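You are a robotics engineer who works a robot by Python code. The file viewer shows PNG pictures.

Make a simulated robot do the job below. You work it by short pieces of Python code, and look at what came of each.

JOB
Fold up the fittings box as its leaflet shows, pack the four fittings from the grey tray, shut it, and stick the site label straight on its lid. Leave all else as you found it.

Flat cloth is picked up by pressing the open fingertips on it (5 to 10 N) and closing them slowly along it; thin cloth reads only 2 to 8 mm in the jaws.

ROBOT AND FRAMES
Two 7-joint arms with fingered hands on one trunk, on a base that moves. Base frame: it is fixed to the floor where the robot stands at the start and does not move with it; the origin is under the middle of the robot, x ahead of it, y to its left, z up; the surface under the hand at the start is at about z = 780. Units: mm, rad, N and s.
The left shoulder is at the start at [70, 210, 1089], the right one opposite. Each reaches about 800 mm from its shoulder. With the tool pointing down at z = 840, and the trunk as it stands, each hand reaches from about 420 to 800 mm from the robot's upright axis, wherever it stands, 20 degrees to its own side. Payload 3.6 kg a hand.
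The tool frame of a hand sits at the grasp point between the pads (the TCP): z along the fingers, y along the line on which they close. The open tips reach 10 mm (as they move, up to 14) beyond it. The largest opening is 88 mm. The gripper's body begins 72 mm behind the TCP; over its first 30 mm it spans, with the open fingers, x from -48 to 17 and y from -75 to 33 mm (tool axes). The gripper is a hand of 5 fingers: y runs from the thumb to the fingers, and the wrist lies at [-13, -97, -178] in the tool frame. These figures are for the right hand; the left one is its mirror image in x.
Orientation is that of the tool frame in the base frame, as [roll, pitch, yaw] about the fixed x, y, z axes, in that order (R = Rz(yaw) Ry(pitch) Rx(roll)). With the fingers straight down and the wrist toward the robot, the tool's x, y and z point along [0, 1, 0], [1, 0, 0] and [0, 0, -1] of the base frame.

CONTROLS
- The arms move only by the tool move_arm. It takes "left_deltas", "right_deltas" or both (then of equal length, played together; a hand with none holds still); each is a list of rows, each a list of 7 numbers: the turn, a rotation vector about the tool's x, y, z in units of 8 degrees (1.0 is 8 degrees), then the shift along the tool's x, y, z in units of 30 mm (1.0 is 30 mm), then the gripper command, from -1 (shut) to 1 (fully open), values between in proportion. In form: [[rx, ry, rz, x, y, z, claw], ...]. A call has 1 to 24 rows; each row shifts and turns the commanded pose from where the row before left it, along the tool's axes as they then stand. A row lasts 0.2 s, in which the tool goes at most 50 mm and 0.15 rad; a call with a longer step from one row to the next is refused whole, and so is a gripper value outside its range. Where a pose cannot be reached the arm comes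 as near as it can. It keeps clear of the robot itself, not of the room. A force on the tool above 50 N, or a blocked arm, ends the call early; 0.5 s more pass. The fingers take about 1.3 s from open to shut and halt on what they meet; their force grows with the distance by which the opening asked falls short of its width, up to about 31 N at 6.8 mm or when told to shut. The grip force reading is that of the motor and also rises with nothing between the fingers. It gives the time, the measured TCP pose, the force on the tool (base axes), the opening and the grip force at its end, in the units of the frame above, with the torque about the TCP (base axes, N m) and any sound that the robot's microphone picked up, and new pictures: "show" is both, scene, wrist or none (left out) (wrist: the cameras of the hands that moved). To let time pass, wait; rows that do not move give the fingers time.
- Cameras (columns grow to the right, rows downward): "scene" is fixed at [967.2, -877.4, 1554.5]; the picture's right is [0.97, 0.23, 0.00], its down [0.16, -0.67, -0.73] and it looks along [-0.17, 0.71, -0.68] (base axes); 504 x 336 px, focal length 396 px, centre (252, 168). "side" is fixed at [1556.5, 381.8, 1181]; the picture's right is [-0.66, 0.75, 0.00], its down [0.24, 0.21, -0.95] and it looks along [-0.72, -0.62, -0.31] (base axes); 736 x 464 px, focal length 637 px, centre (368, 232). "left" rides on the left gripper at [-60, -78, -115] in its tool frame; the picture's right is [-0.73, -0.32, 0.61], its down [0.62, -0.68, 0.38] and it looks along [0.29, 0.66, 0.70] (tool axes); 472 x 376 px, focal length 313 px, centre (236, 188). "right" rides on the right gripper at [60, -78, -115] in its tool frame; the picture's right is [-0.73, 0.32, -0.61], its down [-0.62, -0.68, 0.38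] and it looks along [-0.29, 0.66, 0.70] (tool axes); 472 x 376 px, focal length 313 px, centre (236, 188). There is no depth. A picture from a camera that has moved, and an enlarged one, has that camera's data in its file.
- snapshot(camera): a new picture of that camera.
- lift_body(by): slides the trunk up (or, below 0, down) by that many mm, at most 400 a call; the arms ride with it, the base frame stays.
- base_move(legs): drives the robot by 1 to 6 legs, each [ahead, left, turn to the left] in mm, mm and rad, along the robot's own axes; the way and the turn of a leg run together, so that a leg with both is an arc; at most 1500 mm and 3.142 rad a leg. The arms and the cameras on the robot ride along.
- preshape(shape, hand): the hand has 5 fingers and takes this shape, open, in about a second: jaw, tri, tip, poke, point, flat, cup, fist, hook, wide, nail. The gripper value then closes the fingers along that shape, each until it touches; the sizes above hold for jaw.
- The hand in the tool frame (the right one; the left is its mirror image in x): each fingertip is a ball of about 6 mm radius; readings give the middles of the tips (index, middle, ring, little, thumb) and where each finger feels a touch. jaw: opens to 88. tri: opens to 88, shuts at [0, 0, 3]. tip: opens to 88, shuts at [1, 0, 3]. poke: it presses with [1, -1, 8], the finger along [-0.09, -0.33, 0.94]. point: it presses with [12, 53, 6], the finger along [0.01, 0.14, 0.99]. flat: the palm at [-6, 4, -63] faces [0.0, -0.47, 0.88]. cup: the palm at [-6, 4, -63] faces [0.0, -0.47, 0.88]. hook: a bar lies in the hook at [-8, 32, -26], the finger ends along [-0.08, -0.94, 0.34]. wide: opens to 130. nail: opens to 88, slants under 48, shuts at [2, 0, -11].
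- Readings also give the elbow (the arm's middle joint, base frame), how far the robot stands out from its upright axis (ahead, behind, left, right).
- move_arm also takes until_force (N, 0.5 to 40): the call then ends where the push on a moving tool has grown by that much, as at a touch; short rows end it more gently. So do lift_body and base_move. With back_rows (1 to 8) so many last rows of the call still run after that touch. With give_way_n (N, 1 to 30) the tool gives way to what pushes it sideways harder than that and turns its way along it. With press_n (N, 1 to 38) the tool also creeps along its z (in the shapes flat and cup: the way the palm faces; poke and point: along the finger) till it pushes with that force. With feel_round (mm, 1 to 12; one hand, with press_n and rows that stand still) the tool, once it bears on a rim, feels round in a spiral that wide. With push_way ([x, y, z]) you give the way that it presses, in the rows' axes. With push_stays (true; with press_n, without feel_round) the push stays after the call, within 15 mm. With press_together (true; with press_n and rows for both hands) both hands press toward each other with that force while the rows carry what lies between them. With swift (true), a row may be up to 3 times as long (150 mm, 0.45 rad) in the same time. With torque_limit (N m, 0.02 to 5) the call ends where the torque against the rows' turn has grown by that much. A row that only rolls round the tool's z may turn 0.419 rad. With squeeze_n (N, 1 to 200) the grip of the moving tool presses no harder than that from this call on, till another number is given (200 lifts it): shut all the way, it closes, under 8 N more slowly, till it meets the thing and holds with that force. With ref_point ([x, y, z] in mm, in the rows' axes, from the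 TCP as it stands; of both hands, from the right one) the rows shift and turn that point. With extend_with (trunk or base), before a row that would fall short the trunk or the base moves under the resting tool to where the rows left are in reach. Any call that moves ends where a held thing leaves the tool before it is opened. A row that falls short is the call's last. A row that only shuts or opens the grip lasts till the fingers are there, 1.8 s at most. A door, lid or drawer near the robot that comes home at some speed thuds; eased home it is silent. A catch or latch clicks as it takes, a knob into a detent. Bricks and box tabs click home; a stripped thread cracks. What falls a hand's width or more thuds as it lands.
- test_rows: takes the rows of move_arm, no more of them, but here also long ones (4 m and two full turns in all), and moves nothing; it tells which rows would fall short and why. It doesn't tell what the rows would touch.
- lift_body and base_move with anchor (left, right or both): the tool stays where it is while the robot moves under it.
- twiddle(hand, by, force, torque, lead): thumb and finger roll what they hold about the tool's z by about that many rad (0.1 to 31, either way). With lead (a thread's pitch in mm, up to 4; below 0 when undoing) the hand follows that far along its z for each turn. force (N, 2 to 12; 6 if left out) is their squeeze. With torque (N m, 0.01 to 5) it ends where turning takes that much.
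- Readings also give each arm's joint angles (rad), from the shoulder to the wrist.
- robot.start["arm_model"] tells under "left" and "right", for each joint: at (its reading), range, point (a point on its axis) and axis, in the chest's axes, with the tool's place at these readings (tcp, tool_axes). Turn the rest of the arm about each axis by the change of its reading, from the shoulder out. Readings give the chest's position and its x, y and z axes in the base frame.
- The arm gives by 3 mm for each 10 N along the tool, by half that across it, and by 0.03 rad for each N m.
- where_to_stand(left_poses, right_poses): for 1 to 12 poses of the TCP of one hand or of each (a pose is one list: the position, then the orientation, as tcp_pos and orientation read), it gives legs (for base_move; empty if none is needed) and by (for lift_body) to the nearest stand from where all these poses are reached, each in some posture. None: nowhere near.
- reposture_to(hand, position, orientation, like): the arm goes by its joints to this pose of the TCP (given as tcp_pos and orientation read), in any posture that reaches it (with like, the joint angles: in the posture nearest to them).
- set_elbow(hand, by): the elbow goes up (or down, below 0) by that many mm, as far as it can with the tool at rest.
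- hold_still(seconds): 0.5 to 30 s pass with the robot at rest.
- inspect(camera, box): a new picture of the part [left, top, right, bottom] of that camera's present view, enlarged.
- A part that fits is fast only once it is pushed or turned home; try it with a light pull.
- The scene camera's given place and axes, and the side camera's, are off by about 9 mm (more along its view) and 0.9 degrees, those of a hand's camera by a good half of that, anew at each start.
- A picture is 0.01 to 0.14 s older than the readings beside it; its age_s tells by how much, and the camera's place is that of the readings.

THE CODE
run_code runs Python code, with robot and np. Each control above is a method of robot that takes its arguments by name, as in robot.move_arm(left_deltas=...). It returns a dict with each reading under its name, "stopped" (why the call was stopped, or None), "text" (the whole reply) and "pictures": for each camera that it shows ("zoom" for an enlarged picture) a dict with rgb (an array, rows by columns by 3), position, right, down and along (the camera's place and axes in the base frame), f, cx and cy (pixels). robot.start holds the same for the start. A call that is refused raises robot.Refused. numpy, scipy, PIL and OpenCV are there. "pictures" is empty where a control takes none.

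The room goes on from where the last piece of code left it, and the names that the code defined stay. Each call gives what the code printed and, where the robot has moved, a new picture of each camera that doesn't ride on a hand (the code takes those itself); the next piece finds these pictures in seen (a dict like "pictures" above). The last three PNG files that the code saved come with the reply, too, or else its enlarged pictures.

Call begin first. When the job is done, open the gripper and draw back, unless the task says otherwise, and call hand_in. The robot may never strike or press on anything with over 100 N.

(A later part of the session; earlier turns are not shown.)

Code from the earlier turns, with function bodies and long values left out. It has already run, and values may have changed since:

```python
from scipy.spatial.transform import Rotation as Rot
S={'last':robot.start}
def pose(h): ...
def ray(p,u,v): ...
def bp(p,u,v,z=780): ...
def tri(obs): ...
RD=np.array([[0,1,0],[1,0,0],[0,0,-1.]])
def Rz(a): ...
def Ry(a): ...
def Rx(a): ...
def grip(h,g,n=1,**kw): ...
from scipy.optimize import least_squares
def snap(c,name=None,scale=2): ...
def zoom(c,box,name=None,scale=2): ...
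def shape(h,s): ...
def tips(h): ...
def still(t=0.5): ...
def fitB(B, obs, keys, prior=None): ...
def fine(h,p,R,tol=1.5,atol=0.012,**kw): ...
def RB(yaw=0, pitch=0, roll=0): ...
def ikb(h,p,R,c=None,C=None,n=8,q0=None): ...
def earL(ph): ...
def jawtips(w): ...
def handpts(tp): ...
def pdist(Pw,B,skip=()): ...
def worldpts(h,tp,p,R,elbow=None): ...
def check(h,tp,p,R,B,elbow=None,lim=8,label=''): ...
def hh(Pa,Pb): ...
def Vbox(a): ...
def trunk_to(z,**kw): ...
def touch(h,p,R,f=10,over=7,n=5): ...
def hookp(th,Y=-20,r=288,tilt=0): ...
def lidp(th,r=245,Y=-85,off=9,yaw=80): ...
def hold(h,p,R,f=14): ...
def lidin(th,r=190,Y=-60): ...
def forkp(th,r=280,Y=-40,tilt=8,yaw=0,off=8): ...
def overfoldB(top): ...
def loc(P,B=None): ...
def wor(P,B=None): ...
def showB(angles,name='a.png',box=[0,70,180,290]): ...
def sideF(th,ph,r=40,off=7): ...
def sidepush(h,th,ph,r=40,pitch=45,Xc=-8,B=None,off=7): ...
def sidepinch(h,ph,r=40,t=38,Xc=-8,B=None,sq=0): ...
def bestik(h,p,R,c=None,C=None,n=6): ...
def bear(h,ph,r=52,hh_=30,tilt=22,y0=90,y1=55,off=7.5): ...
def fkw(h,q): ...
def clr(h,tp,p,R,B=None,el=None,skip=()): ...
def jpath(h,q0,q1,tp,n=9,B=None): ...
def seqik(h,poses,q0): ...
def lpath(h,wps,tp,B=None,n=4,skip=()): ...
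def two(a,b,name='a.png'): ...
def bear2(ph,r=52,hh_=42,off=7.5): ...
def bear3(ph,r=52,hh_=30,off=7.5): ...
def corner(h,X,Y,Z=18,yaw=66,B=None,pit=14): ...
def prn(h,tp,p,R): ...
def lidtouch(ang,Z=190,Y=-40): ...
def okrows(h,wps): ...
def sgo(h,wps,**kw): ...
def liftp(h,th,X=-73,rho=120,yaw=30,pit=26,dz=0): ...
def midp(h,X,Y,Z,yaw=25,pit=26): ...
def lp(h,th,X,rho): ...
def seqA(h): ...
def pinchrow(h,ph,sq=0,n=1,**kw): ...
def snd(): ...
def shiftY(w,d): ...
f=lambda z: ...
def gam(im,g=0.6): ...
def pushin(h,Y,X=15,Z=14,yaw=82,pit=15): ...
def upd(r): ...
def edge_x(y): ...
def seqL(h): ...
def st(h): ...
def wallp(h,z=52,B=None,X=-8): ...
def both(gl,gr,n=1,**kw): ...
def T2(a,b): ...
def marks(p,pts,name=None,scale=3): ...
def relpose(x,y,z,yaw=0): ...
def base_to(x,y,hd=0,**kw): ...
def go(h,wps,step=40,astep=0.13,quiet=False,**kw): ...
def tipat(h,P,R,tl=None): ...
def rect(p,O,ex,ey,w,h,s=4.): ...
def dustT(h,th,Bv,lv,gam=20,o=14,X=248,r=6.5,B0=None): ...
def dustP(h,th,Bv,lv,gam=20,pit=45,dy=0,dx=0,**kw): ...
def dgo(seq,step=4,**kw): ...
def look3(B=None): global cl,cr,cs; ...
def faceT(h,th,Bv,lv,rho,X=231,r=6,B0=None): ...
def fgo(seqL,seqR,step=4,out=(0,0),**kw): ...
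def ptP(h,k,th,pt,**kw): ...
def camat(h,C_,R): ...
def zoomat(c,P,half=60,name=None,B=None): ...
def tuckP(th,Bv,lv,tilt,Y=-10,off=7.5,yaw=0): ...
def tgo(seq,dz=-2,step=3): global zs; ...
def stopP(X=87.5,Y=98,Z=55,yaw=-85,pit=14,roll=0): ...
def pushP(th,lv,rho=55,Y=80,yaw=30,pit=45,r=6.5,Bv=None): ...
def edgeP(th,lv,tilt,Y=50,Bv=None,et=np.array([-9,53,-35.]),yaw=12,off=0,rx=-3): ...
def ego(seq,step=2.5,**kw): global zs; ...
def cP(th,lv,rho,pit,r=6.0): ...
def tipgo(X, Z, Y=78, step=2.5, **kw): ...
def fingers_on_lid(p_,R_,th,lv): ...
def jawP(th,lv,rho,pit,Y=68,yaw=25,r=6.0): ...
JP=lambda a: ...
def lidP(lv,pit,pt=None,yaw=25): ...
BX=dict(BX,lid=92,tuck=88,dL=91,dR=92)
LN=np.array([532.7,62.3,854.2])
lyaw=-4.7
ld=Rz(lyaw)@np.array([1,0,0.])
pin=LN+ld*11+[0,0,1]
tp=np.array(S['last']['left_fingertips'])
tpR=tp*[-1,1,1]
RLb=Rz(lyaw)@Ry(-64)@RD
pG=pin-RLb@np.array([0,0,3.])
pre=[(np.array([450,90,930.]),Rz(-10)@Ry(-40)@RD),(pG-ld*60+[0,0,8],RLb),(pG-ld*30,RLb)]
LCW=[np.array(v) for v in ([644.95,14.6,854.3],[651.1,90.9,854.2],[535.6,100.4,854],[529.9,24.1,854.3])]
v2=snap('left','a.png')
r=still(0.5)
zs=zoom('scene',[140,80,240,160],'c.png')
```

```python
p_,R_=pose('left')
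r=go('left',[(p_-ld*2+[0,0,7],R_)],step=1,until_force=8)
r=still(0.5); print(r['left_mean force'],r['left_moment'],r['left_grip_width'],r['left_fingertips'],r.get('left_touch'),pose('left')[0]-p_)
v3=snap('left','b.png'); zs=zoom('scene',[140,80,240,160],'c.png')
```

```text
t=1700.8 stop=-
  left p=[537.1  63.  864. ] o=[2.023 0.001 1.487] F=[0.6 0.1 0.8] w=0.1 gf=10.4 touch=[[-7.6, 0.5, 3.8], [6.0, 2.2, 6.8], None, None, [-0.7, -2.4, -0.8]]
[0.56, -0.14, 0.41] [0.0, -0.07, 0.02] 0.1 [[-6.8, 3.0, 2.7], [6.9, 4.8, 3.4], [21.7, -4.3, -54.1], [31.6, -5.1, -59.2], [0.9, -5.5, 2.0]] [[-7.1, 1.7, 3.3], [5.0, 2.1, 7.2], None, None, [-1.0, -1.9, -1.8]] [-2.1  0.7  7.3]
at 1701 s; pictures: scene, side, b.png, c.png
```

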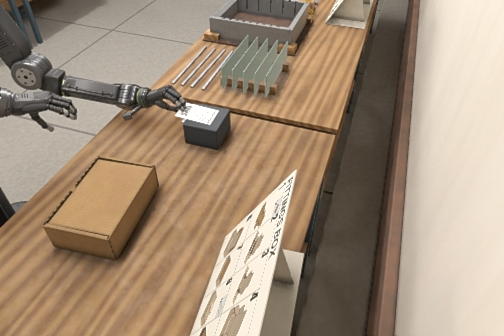

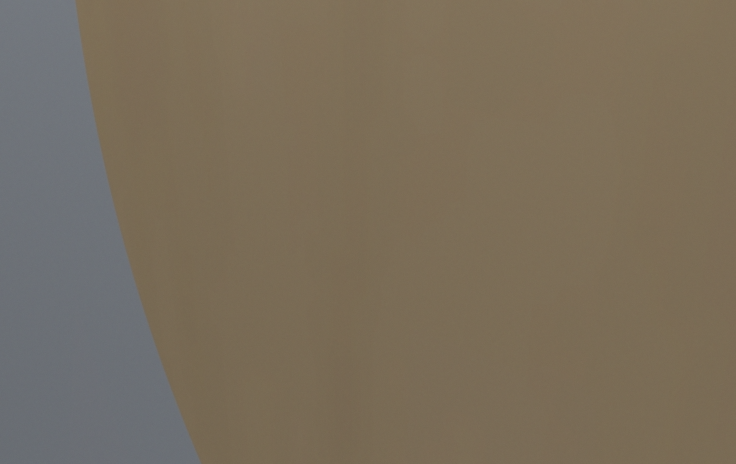

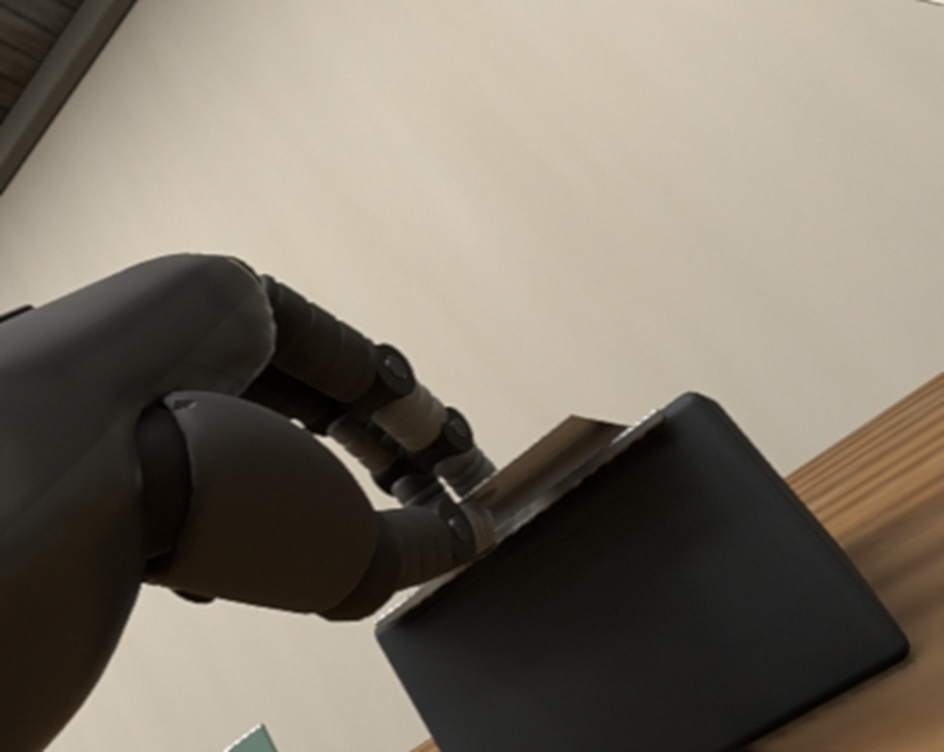

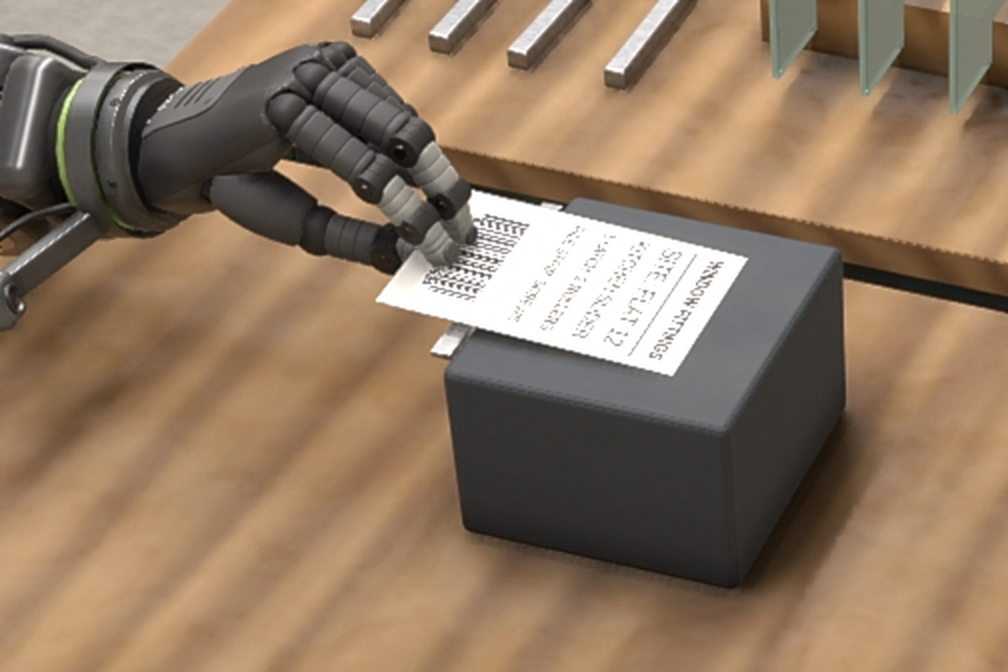

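```python
p_,R_=pose('left')
r=go('left',[(p_-ld*3+[0,0,30],R_),(p_-ld*8+[0,0,85],R_)],step=4,until_force=6)
r=still(0.5); print(r['left_mean force'],r['left_moment'],r['left_grip_width'],r['left_fingertips'],r.get('left_touch'),pose('left')[0]-p_)
v3=snap('left','b.png'); zs=zoom('scene',[135,55,245,155],'c.png')
```

```text
t=1706.2 stop=-
  left p=[530.   64.5 948.1] o=[2.025 0.001 1.489] F=[ 0.5 -0.2 -0.2] w=1.4 gf=10.2 touch=[[-6.2, 1.5, 2.4], [7.5, -0.6, 3.5], None, None, [0.1, -0.3, 2.2]]
[0.18, 0.03, 0.08] [-0.02, 0.0, 0.01] 1.4 [[-5.8, 4.2, 1.4], [7.5, 3.7, 3.6], [20.8, -4.4, -55.4], [31.6, -5.1, -59.2], [0.3, -3.8, 1.4]] [[-6.4, 0.6, 2.3], [6.9, -0.2, 2.5], None, None, [0.3, -0.2, 1.4]] [-7.   1.2 84.1]
at 1707 s; pictures: scene, side, b.png, c.png
```

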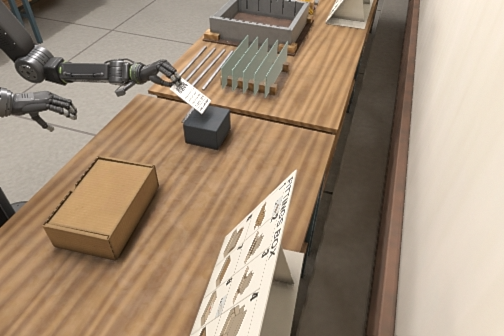

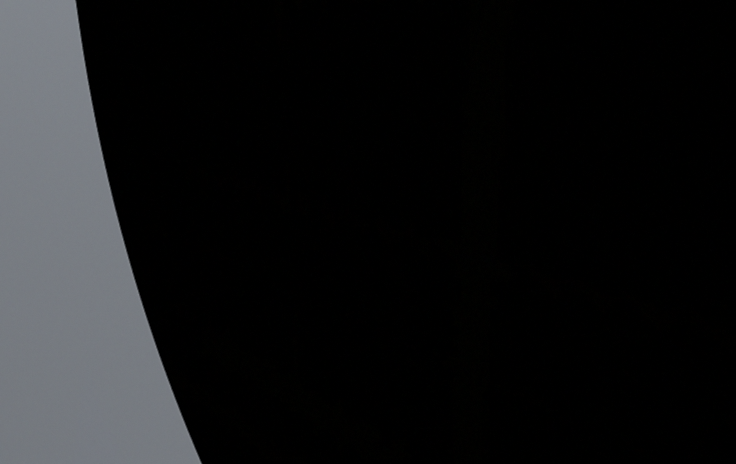

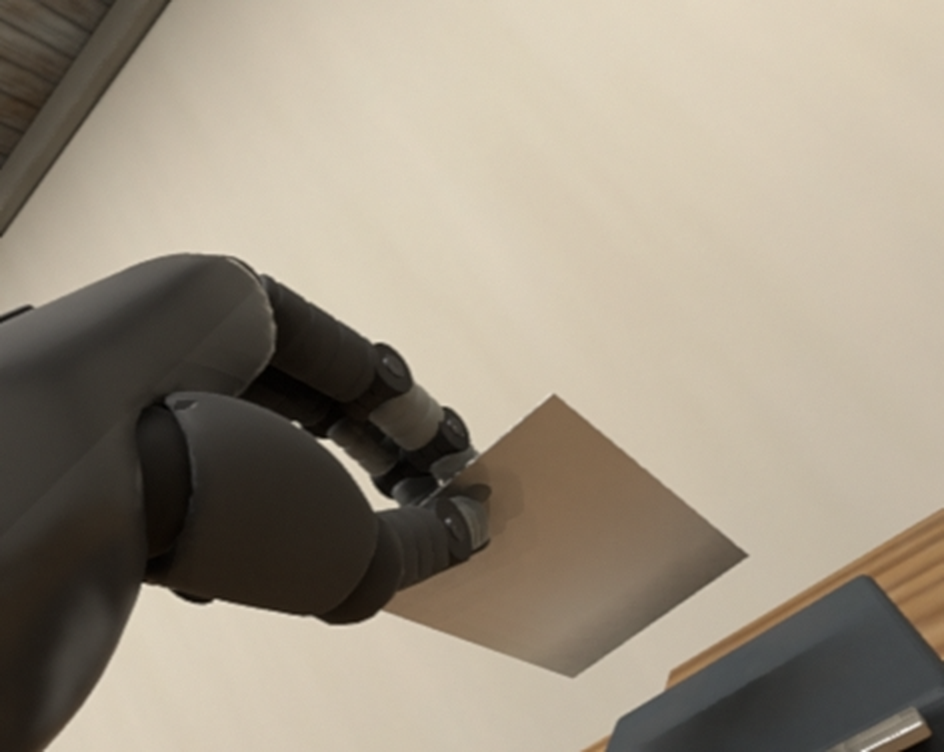

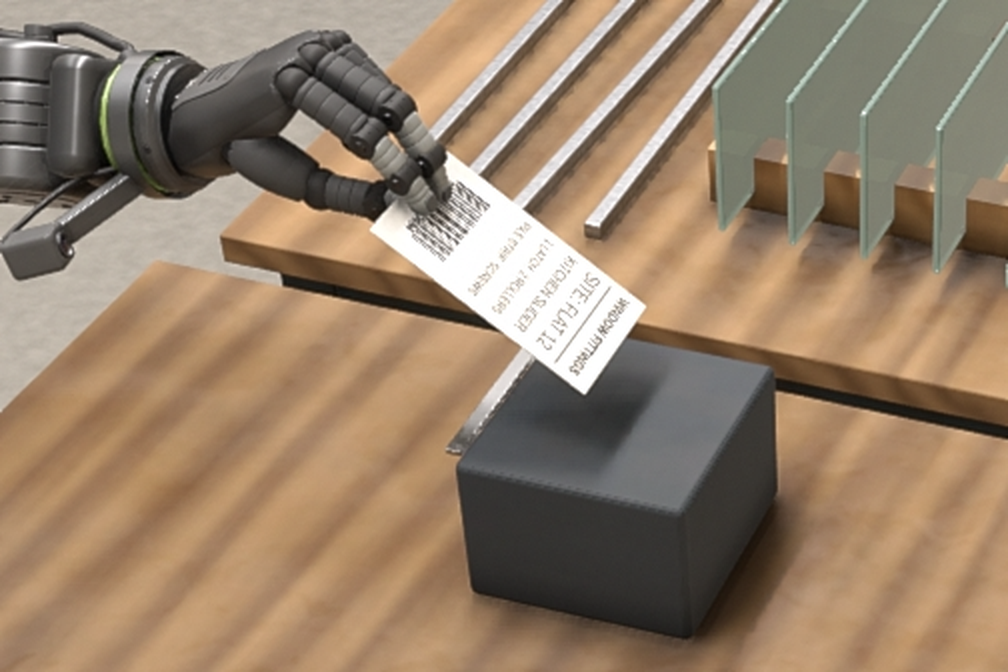

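```python
LL={'NR':(-57.8,-38.2),'FR':(57.8,-38.2),'FL':(57.8,38.2),'NL':(-57.8,38.2)}
def fitL(obs,c0,R0,shift=None):
    def f_(x):
        R=Rot.from_rotvec(x[3:6]).as_matrix()@R0; out=[]
        for cam,k,(u,v) in obs:
            P=x[:3]+R@np.array([*LL[k],0]); 
            if shift is not None and cam is shift: P=P+np.array([x[6],x[7],0])
            o,d_=ray(cam,u/2,v/2); e=P-o; e=e-d_*(e@d_); out+= [e@np.array(cam['right']),e@np.array(cam['down'])]
        return np.r_[out,x[6:]*0.05]
    s=least_squares(f_,np.r_[c0,0,0,0,0,0]); R=Rot.from_rotvec(s.x[3:6]).as_matrix()@R0
    print('res',s.fun.round(1),'shift',s.x[6:].round(1)); return s.x[:3],R
obs=[(v3,'NR',(555,394)),(v3,'FR',(749,555)),(v3,'FL',(574,678)),(zs,'NR',(369,229)),(zs,'FR',(584,395)),(zs,'FL',(647,306)),(zs,'NL',(446,150))]
p_,R_=pose('left')
cLb,RLab=fitL(obs,p_+[35,0,-30],Rz(-5)@Ry(35),shift=zs)
print(cLb,np.degrees(Rot.from_matrix(RLab).as_euler('xyz')))
LT=(R_.T@(cLb-p_),R_.T@RLab); print(LT)
r=sgo('left',[(p_+[-60,0,40],Rz(-2)@Ry(-70)@RD)],step=12,astep=0.05)
r=base_to(-100,-450,0,until_force=10)
print(pose('left')[0],pose('right')[0],S['last'].get('left_touch'))
v4=snap('left','b.png')
```

```text
res [-0.9  0.1  0.4  0.4  0.7 -0.3 -0.1  0.3  0.9  0.1  0.7  0.5 -1.5 -1.  -0.3  0.2] shift [-6.8  3.9]
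[580.953  61.862 917.139] [-2.043 34.168 -4.438]
(array([ 1.797, -5.358, 59.356]), array([[ 0.006,  0.999,  0.038],
       [-0.142, -0.036,  0.989],
       [ 0.99 , -0.012,  0.141]]))
t=1708.6 stop=-
  left p=[468.6  65.5 988.2] o=[1.923 0.003 1.532] F=[ 0.2 -0.3  0.4] w=1.4 gf=9.7 touch=[[-6.7, 1.2, 2.2], [7.5, -0.1, 1.9], None, None, [-0.3, -0.2, 2.1]]
base None [-102.3, -452.4, -0.006]
[ 497.8 -215.4  988.3] [ 366.6 -492.   979. ] [[-6.8, 0.7, 2.1], [6.4, -0.5, 2.3], None, None, [0.4, 0.6, 2.9]]
at 1715 s; pictures: scene, side, b.png
```

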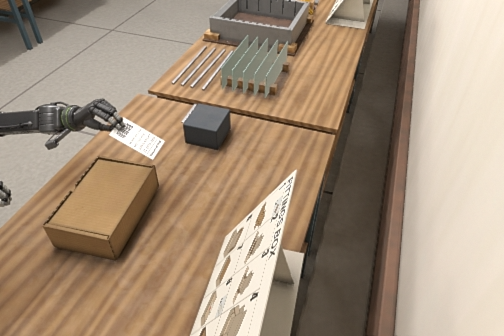

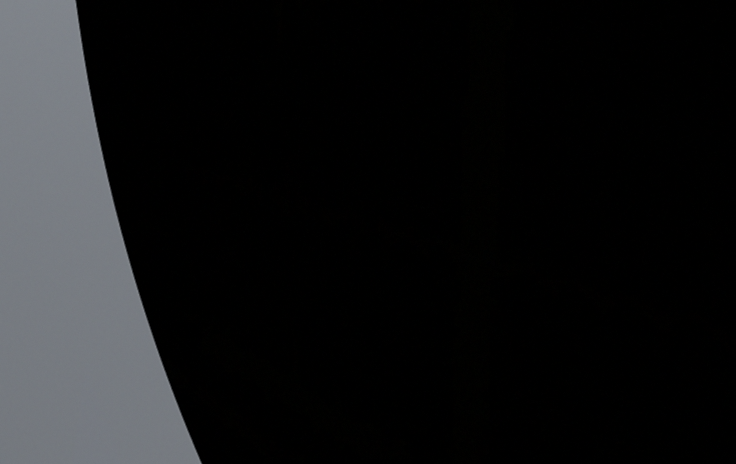

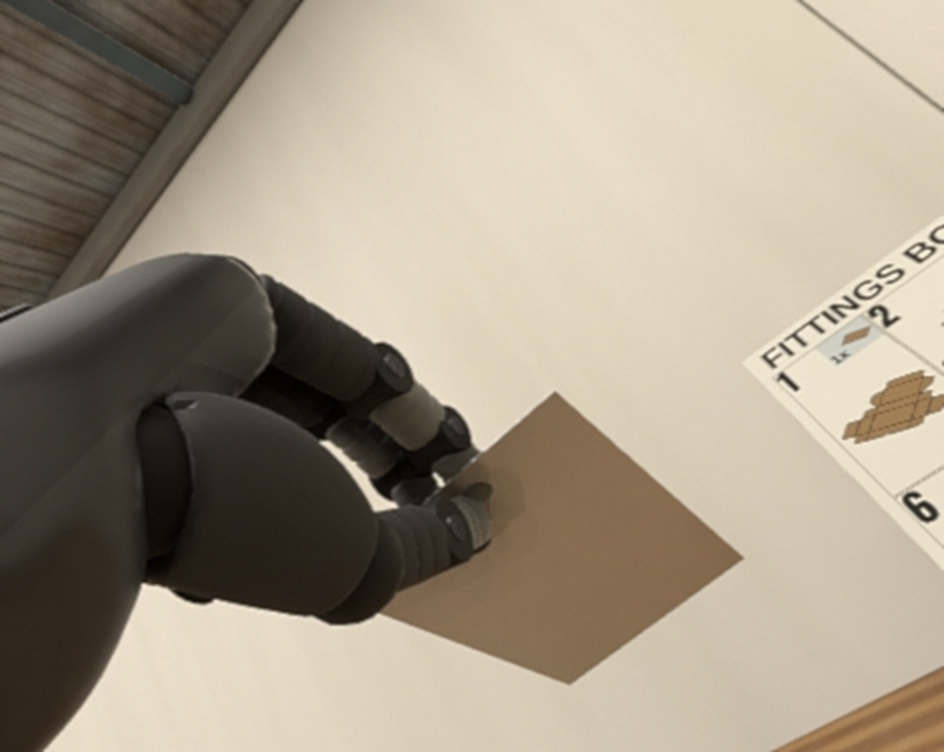

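```python
shape('right','point')
Rv2=RB(70,-8)
wr=[(wor([-10,-230,230]),RB(50,10)),(wor([30,-165,205]),Rv2)]
print(okrows('right',wr))
p_,R_=pose('left')
LTc=np.array([1.8,-4.2,48.]); LTR=LT[1]
def labP(tilt,fe,yaw=0,roll=0):
    # pose of the left TCP that puts the label's far-edge middle at box point fe, label tilted down by tilt
    Rl=Rz(BX['yaw']+yaw)@Ry(tilt)@Rx(roll); R=Rl@LTR.T
    c_=wor(fe)-Rl@np.array([57.8,0,0]); return c_-R@LTc,R
wl=[labP(28,[58,-20,125]),labP(27,[58,-20,108])]
print(okrows('left',wl)); print(loc(wl[-1][0]),np.degrees(np.arccos(-wl[-1][1][2,2])))
tpL=np.array(S['last']['left_fingertips'])*[-1,1,1]
for w_ in wl+[labP(27,[58,-20,79])]: print(clr('left',tpL,*w_,BX))
```

```text
(True, 'every row is in reach\nright fingertips at the last pose, as now bent (base frame): [[515.0, -425.0, 979.0], [514.0, -484.0, 1030.0], [525.0, -491.0, 1036.0], [535.0, -494.0, 1040.0], [503.0, -447.0, 1006.0]]')
(True, 'every row is in reach\nleft fingertips at the last pose, as now bent (base frame): [[444.0, -345.0, 938.0], [444.0, -330.0, 938.0], [387.0, -315.0, 949.0], [384.0, -305.0, 950.0], [440.0, -337.0, 931.0]]')
[-37.601 -21.393 153.685] 71.12667159351076
('F', 72, 14, 93)
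('F', 52, 14, 71)
('F', 24, 14, 42)
at 1717 s; pictures: scene, side
```

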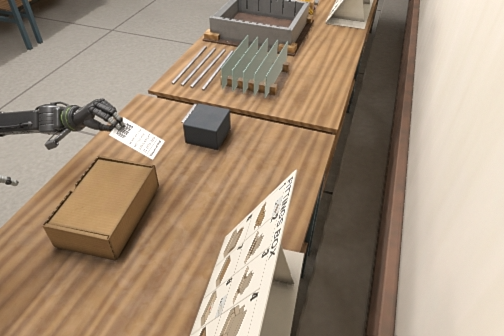

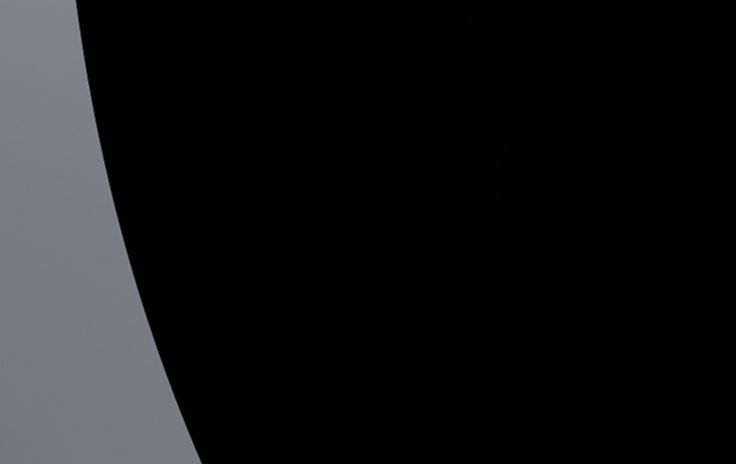

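```python
r=sgo('right',wr,step=25)
r=sgo('left',wl,step=15,astep=0.05); fine('left',*wl[-1])
print(S['last']['left_joint angles'],S['last']['right_joint angles'],S['last']['left_elbow'],S['last']['right_elbow'])
cl=snap('left','a.png'); cr=snap('right','b.png'); zs=zoom('scene',[35,140,175,265],'c.png')
```

```text
t=1719.0 stop=-
  right p=[ 505.7 -481.5  986.3] o=[-3.002 -0.005  2.777] F=[ 0.3 -0.8 -0.3] w=80.5 gf=0.0
t=1724.0 stop=-
  left p=[ 438.3 -337.6  933.5] o=[ 1.904 -0.036  1.523] F=[ 0.7 -0.4 -0.8] w=0.0 gf=10.2 touch=[[-6.3, 0.6, 1.3], [6.4, 0.6, 2.7], None, None, [0.1, -0.7, 2.0]]
[-0.065, 0.229, -0.454, 1.77, 1.15, 0.51, -1.086] [1.417, 0.346, -1.45, 1.145, 1.634, -1.11, -0.471] [-25.8, -184.9, 923.4] [262.9, -739.2, 1182.2]
at 1725 s; pictures: scene, side, a.png, b.png, c.png
```

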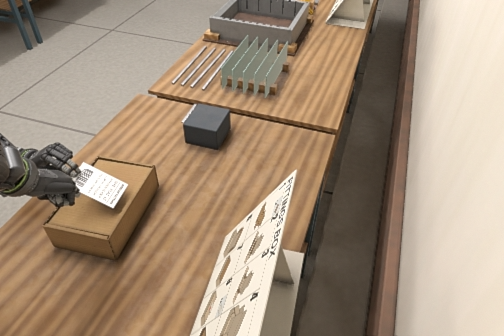

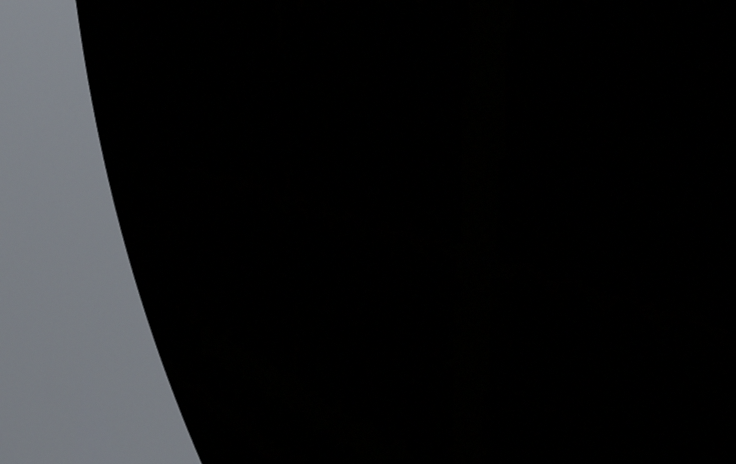

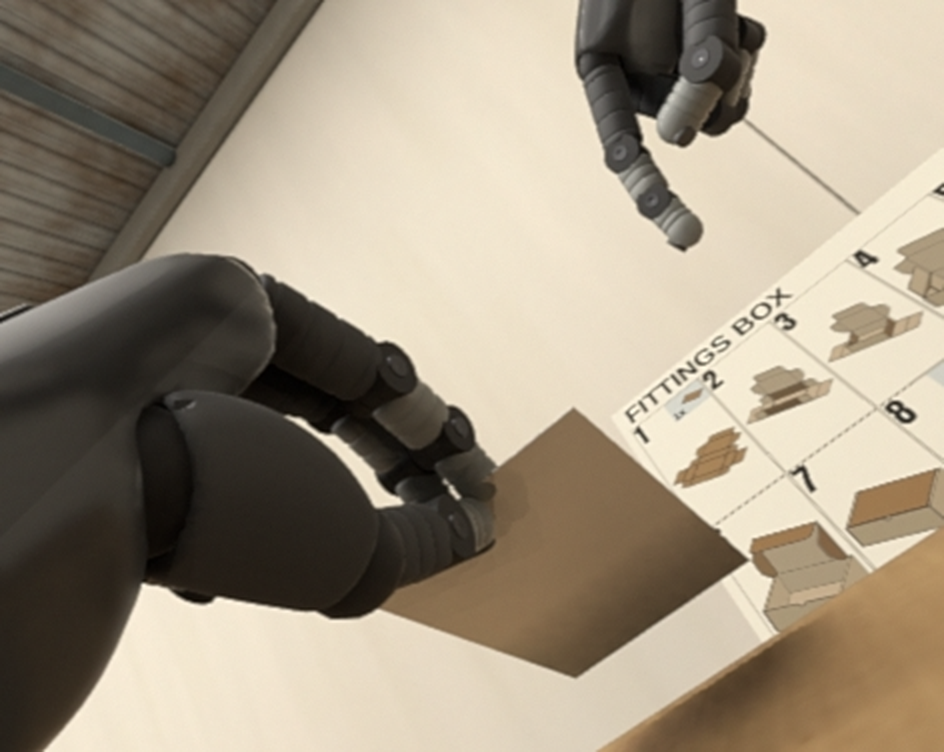

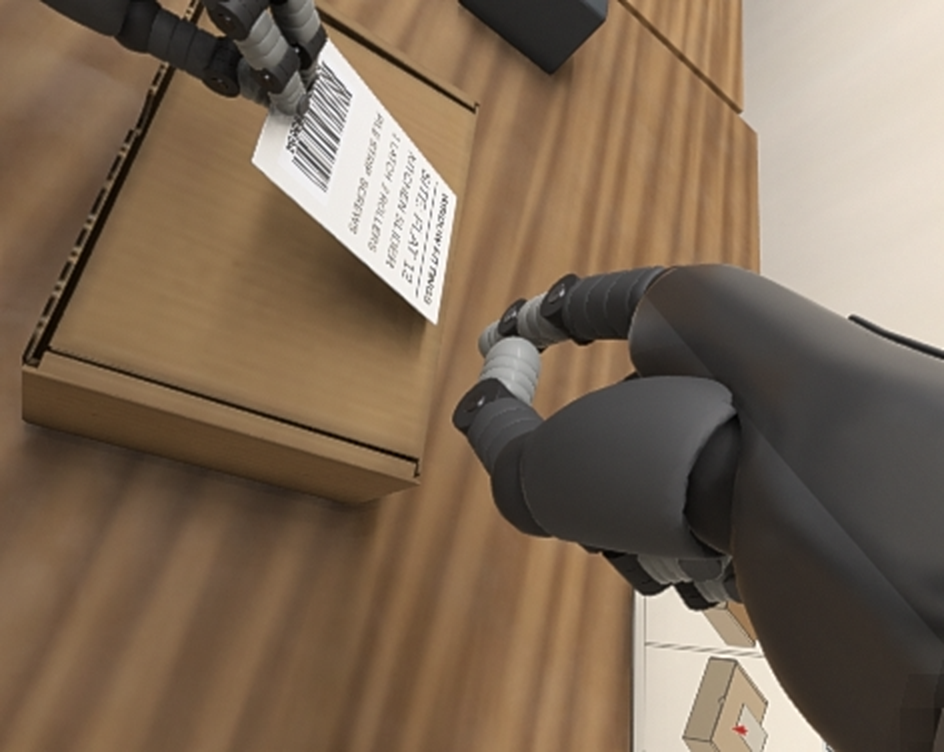

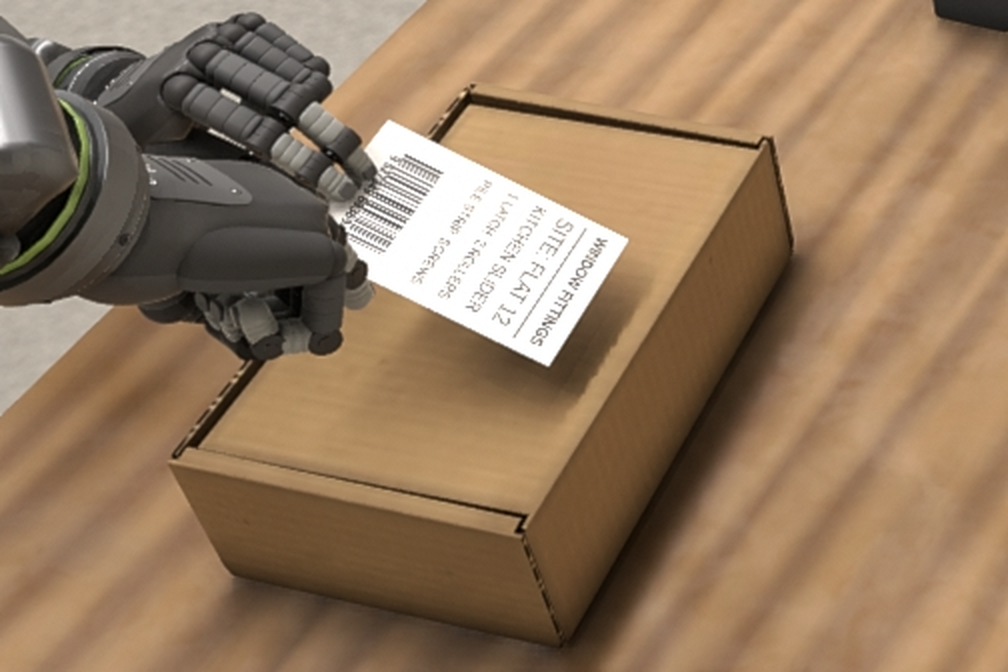

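```python
oR=[(cr,'SR',(-80,-201),(23/2,363/2)),(cr,'SR',(80,-201),(417/2,484/2)),(cr,'B',(156.5,120),(479/2,103/2)),(cr,'B',(156.5,-120),(419/2,477/2)),(cr,'base',(80,-124),(355/2,504/2)),(cr,'base',(-80,-124),(23/2,420/2)),(cr,'lid',(310.5,-112),(49/2,349/2))]
oS=[(zs,'SR',(-80,-201),(169/2,463/2)),(zs,'SR',(80,-201),(521/2,533/2)),(zs,'lid',(310.5,-112),(197/2,447/2)),(zs,'lid',(310.5,112),(468/2,104/2)),(zs,'B',(156.5,120),(772/2,138/2)),(zs,'base',(80,-123),(562/2,645/2)),(zs,'base',(-80,-124),(234/2,575/2)),(zs,'base',(80,123),(794/2,250/2))]
B0=dict(BX,B=89,lid=91.5,SL=89.5,SR=89.5,sL=90.5,sR=90.5,F=89)
BR_=fitB(B0,oR,['x','y','z','yaw']); BS_=fitB(B0,oS,['x','y','z','yaw'])
def relcam(cam,B):
    Rb=Rz(B['yaw']); o=np.array([B['x'],B['y'],B['z']]); c2=dict(cam)
    c2['position']=Rb.T@(np.array(cam['position'])-o)
    for k in ('right','down','along'): c2[k]=Rb.T@np.array(cam[k])
    return c2
rr=relcam(cr,BR_); ss=relcam(zs,BS_)
obs=[(rr,'NR',(252,160)),(rr,'NL',(328,38)),(rr,'FL',(456,196)),(rr,'FR',(436,325)),(ss,'NL',(389,120)),(ss,'FL',(629,238)),(ss,'FR',(549,367))]
c_,Rl_=fitL(obs,np.array([7,-20,135.]),Ry(27))
print(c_,np.degrees(Rot.from_matrix(Rl_).as_euler('xyz')))
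for k in LL: print(k,(c_+Rl_@np.array([*LL[k],0])).round(1))
print('tips',[loc(t,BR_).round(1) for t in tips('left')[[0,1,4]]])
for k,a,b in (('NL',(328,38),(389,120)),('FL',(456,196),(629,238)),('FR',(436,325),(549,367))): print(k,tri([(rr,a[0]/2,a[1]/2),(ss,b[0]/2,b[1]/2)]))
```

```text
{'x': 477.1, 'y': -318.0, 'z': 784.1, 'yaw': -0.0} res mm [-1.1  1.7  1.4 -0.9  0.3  0.9  1.1 -1.1 -2.2  0.  -1.4  0.4  1.9 -1.1]
{'x': 480.9, 'y': -320.5, 'z': 786.9, 'yaw': -0.1} res mm [-0.2 -0.3 -0.1  1.5  1.5 -0.2  1.4 -1.1 -2.1  0.9  1.3  0.5 -1.6 -0.1 -0.2 -1.3]
res [ 1.4  1.5 -5.1 -9.3  1.5  1.   0.6  1.8 -0.4 -0.8  1.6  1.8  2.   2.4  0.   0. ] shift [0. 0.]
[ 13.658 -20.095 128.134] [ 2.116 28.29   1.766]
NR [-36.7 -59.8 154.3]
FR [ 65.  -56.7  99.5]
FL [ 64.   19.6 102. ]
NL [-37.7  16.5 156.8]
tips [array([-35.1, -26.5, 154.8]), array([-34.2, -13.4, 153.4]), array([-36.7, -19.5, 145.4])]
NL (array([-29.157,   5.715, 161.913]), [np.float64(3.819226800961155), np.float64(3.819226800961161)])
FL (array([ 61.994,  20.064, 102.75 ]), [np.float64(0.6405008447357932), np.float64(0.6405008447357917)])
FR (array([ 63.008, -56.26 , 101.757]), [np.float64(0.15035044374401946), np.float64(0.1503504437439216)])
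at 1725 s; pictures: none, as the robot has not moved
```

```python
obs=[o for o in obs if not(o[0] is rr and o[1]=='NL')]
c_,Rl_=fitL(obs,np.array([7,-20,135.]),Ry(27)); eul=np.degrees(Rot.from_matrix(Rl_).as_euler('xyz')); print(c_,eul)
for k in LL: print(k,(c_+Rl_@np.array([*LL[k],0])).round(1))
BX=dict(BR_)
p_,R_=pose('left')
Rb=Rz(BX['yaw']); LTR=R_.T@Rb@Rl_; LTc=R_.T@(wor(c_)-p_); print(LTc)
wl=[labP(eul[1],[58.3,-20.4,88]),labP(eul[1],[58.3,-20.4,81])]
print([(w_[0]-p_).round(1) for w_ in wl],np.degrees(Rot.from_matrix(wl[0][1]@R_.T).as_rotvec()))
r=go('left',wl,step=4,astep=0.02)
print(S['last']['left_fingertips'],pose('left')[0]-wl[-1][0])
cl=snap('left','a.png'); cr=snap('right','b.png'); zs=zoom('scene',[35,140,175,265],'c.png')
```

```text
res [-0.6 -0.5  0.2 -0.3  0.3 -0.1 -1.1 -0.6  0.6  1.1  0.7  0.3  0.   0. ] shift [0. 0.]
[ 11.449 -18.645 127.675] [ 0.501 26.893  1.062]
NR [-39.5 -57.8 153.5]
FR [ 63.5 -55.9 101.2]
FL [ 62.4  20.5 101.8]
NL [-40.6  18.6 154.1]
[ 1.375 -6.447 54.086]
[array([ -4.7,  -0.9, -13.5]), array([ -4.7,  -0.9, -20.5])] [-0.447 -0.004 -0.836]
t=1727.1 stop=-
  left p=[ 435.5 -337.   914.8] o=[ 1.904 -0.025  1.525] F=[ 0.1 -0.1  0. ] w=0.1 gf=9.2 touch=[[-8.2, 1.1, 2.1], [6.4, -0.3, 1.9], None, None, [-0.5, 0.7, 2.4]]
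[[-7.2, 4.1, 1.3], [5.8, 2.7, 2.4], [20.8, -4.4, -55.4], [31.6, -5.1, -59.2], [-1.2, -3.9, 2.4]] [ 0.698  0.854 -0.165]
at 1727 s; pictures: scene, side, a.png, b.png, c.png
```

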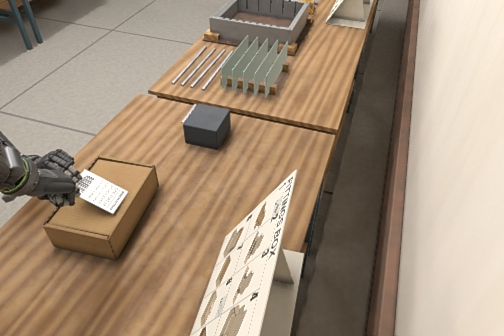

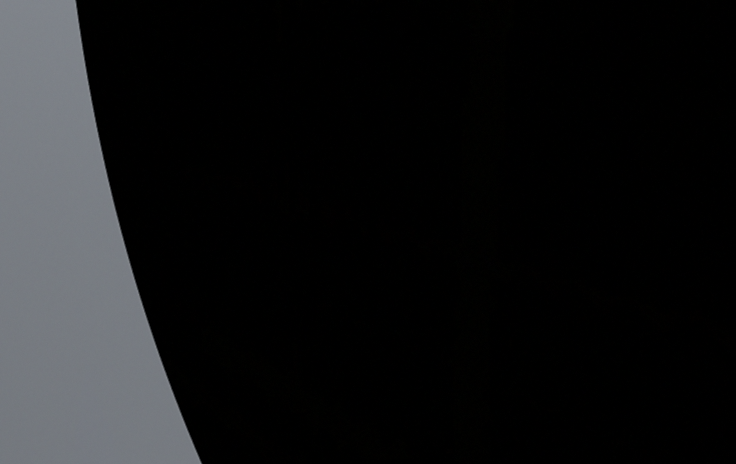

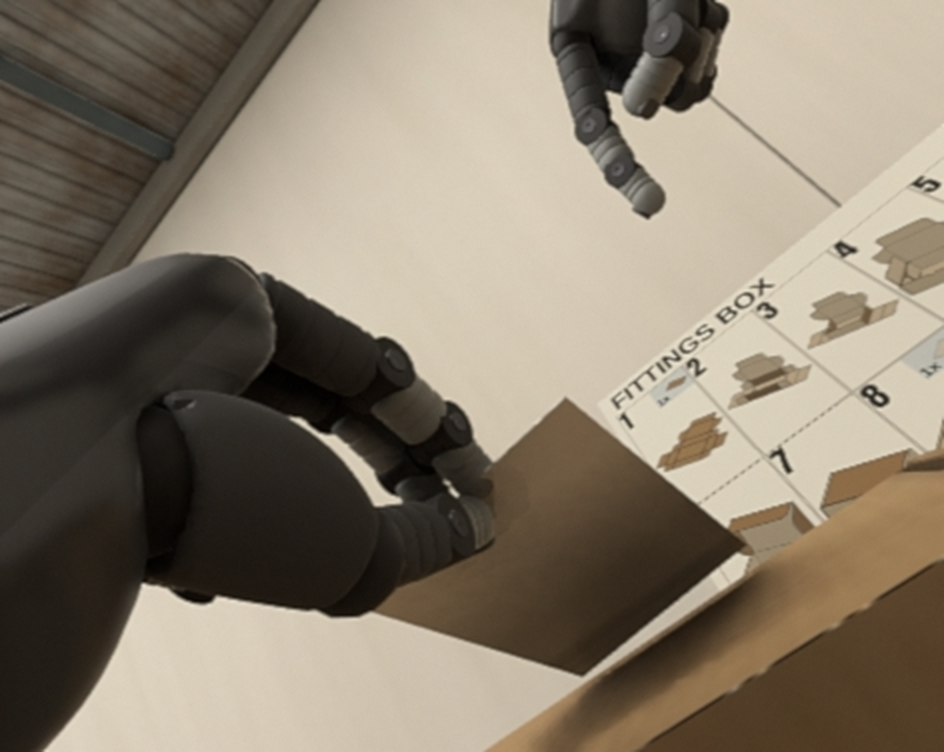

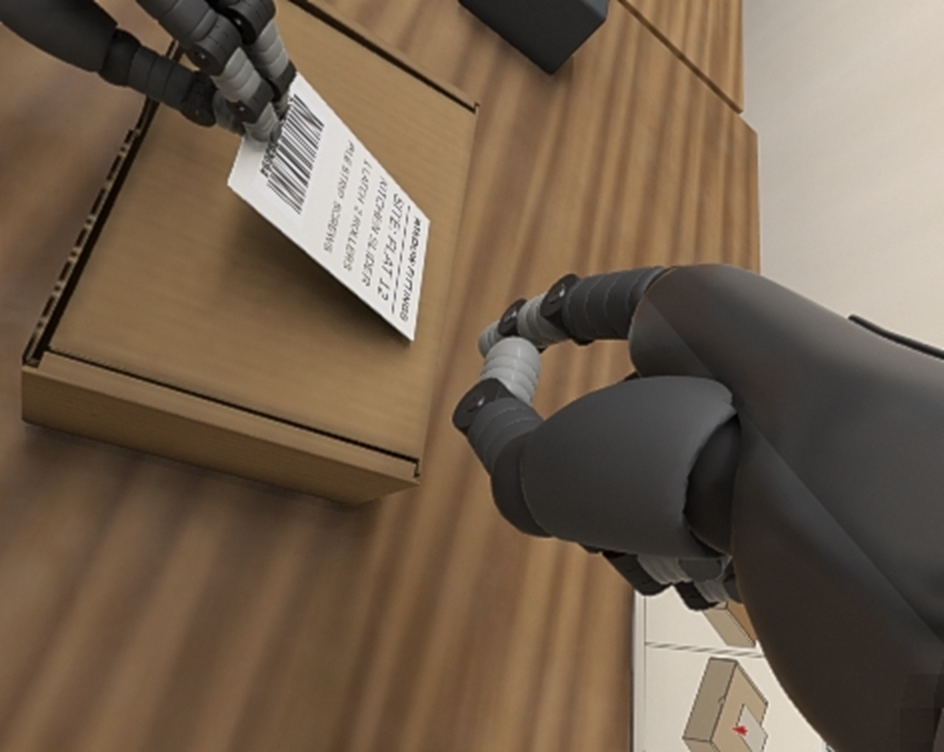

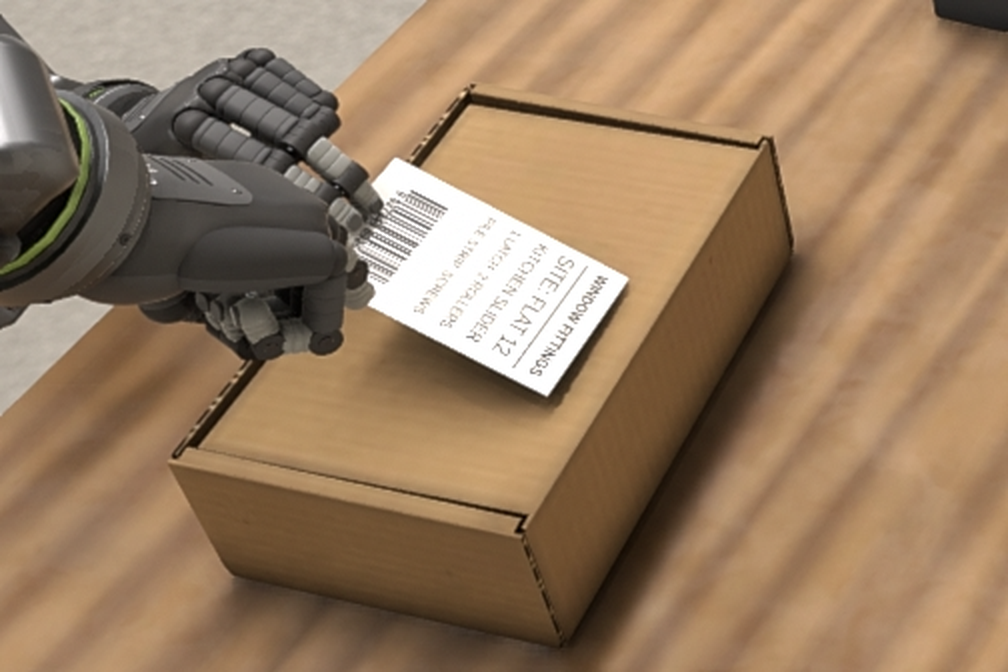

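```python
rr=relcam(cr,BR_); ss=relcam(zs,BS_)
obs=[(rr,'NR',(227,184)),(rr,'FL',(429,221)),(rr,'FR',(413,341)),(ss,'NL',(397,157)),(ss,'FL',(629,278)),(ss,'FR',(547,397))]
c_,Rl_=fitL(obs,np.array([7,-20,110.]),Ry(27)); eul=np.degrees(Rot.from_matrix(Rl_).as_euler('xyz')); print(c_,eul)
for k in LL: print(k,(c_+Rl_@np.array([*LL[k],0])).round(1))
print('tips',[loc(t,BR_).round(1) for t in tips('left')[[0,1,4]]])
# lid edges in both cameras, on the lid's plane
for nm,cam,pts in (('right',rr,[(49,349),(414,461),(479,103),(419,477),(473,108),(308,0)]),('scene',ss,[(197,447),(516,516),(468,104),(760,146),(772,138),(526,528)])):
    print(nm,[bp(cam,u/2,v/2,78.5).round(1)[:2].tolist() for u,v in pts])
```

```text
res [-0.5 -0.9  0.2 -0.5  0.3  0.3 -1.2 -0.3  0.7  0.8  0.6  0.5  0.   0. ] shift [0. 0.]
[  8.289 -20.579 108.036] [-4.506 26.002 -1.278]
NR [-43.2 -57.5 136.1]
FR [ 60.7 -59.8  85.4]
FL [59.8 16.4 80. ]
NL [-44.1  18.7 130.7]
tips [array([-39.4, -26.4, 134. ]), array([-38.2, -13.4, 132.6]), array([-40.7, -20.1, 126.2])]
right [[-74.5, -114.3], [74.8, -114.8], [79.2, 119.7], [78.7, -121.5], [75.7, 112.8], [-32.6, 114.1]]
scene [[-72.9, -114.1], [73.4, -115.0], [-72.4, 107.9], [79.0, 114.2], [82.3, 120.9], [80.3, -119.5]]
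at 1727 s; pictures: none, as the robot has not moved
```

```python
p_,R_=pose('left')
LTR=R_.T@Rb@Rl_; LTc=R_.T@(wor(c_)-p_); print(LTc)
w1=labP(26,[58.3,-20.6,82],yaw=-0.35,roll=-0.5); w2=labP(26,[58.3,-20.6,78.5],yaw=-0.35,roll=-0.5)
w3=(w2[0]+Rb@np.array([-2.2,0,-5]),w2[1])
r=go('left',[w1,w2,w3],step=2,astep=0.02)
print(S['last']['left_fingertips'],pose('left')[0]-w3[0])
cl=snap('left','a.png'); cr=snap('right','b.png'); zs=zoom('scene',[35,140,175,265],'c.png')
```

```text
[ 0.14  -5.104 54.581]
t=1729.2 stop=-
  left p=[ 431.2 -338.1  906.5] o=[ 1.903 -0.08   1.507] F=[-0.1  0.6  0.7] w=0.0 gf=10.0 touch=[[-8.5, 1.2, 1.5], [5.5, -0.1, 2.4], None, None, [-0.2, -0.1, 2.8]]
[[-6.4, 4.9, 3.4], [5.8, 2.7, 2.4], [20.8, -4.4, -55.4], [31.6, -5.1, -59.2], [-1.2, -3.9, 2.4]] [-0.158 -0.693  0.867]
at 1729 s; pictures: scene, side, a.png, b.png, c.png
```

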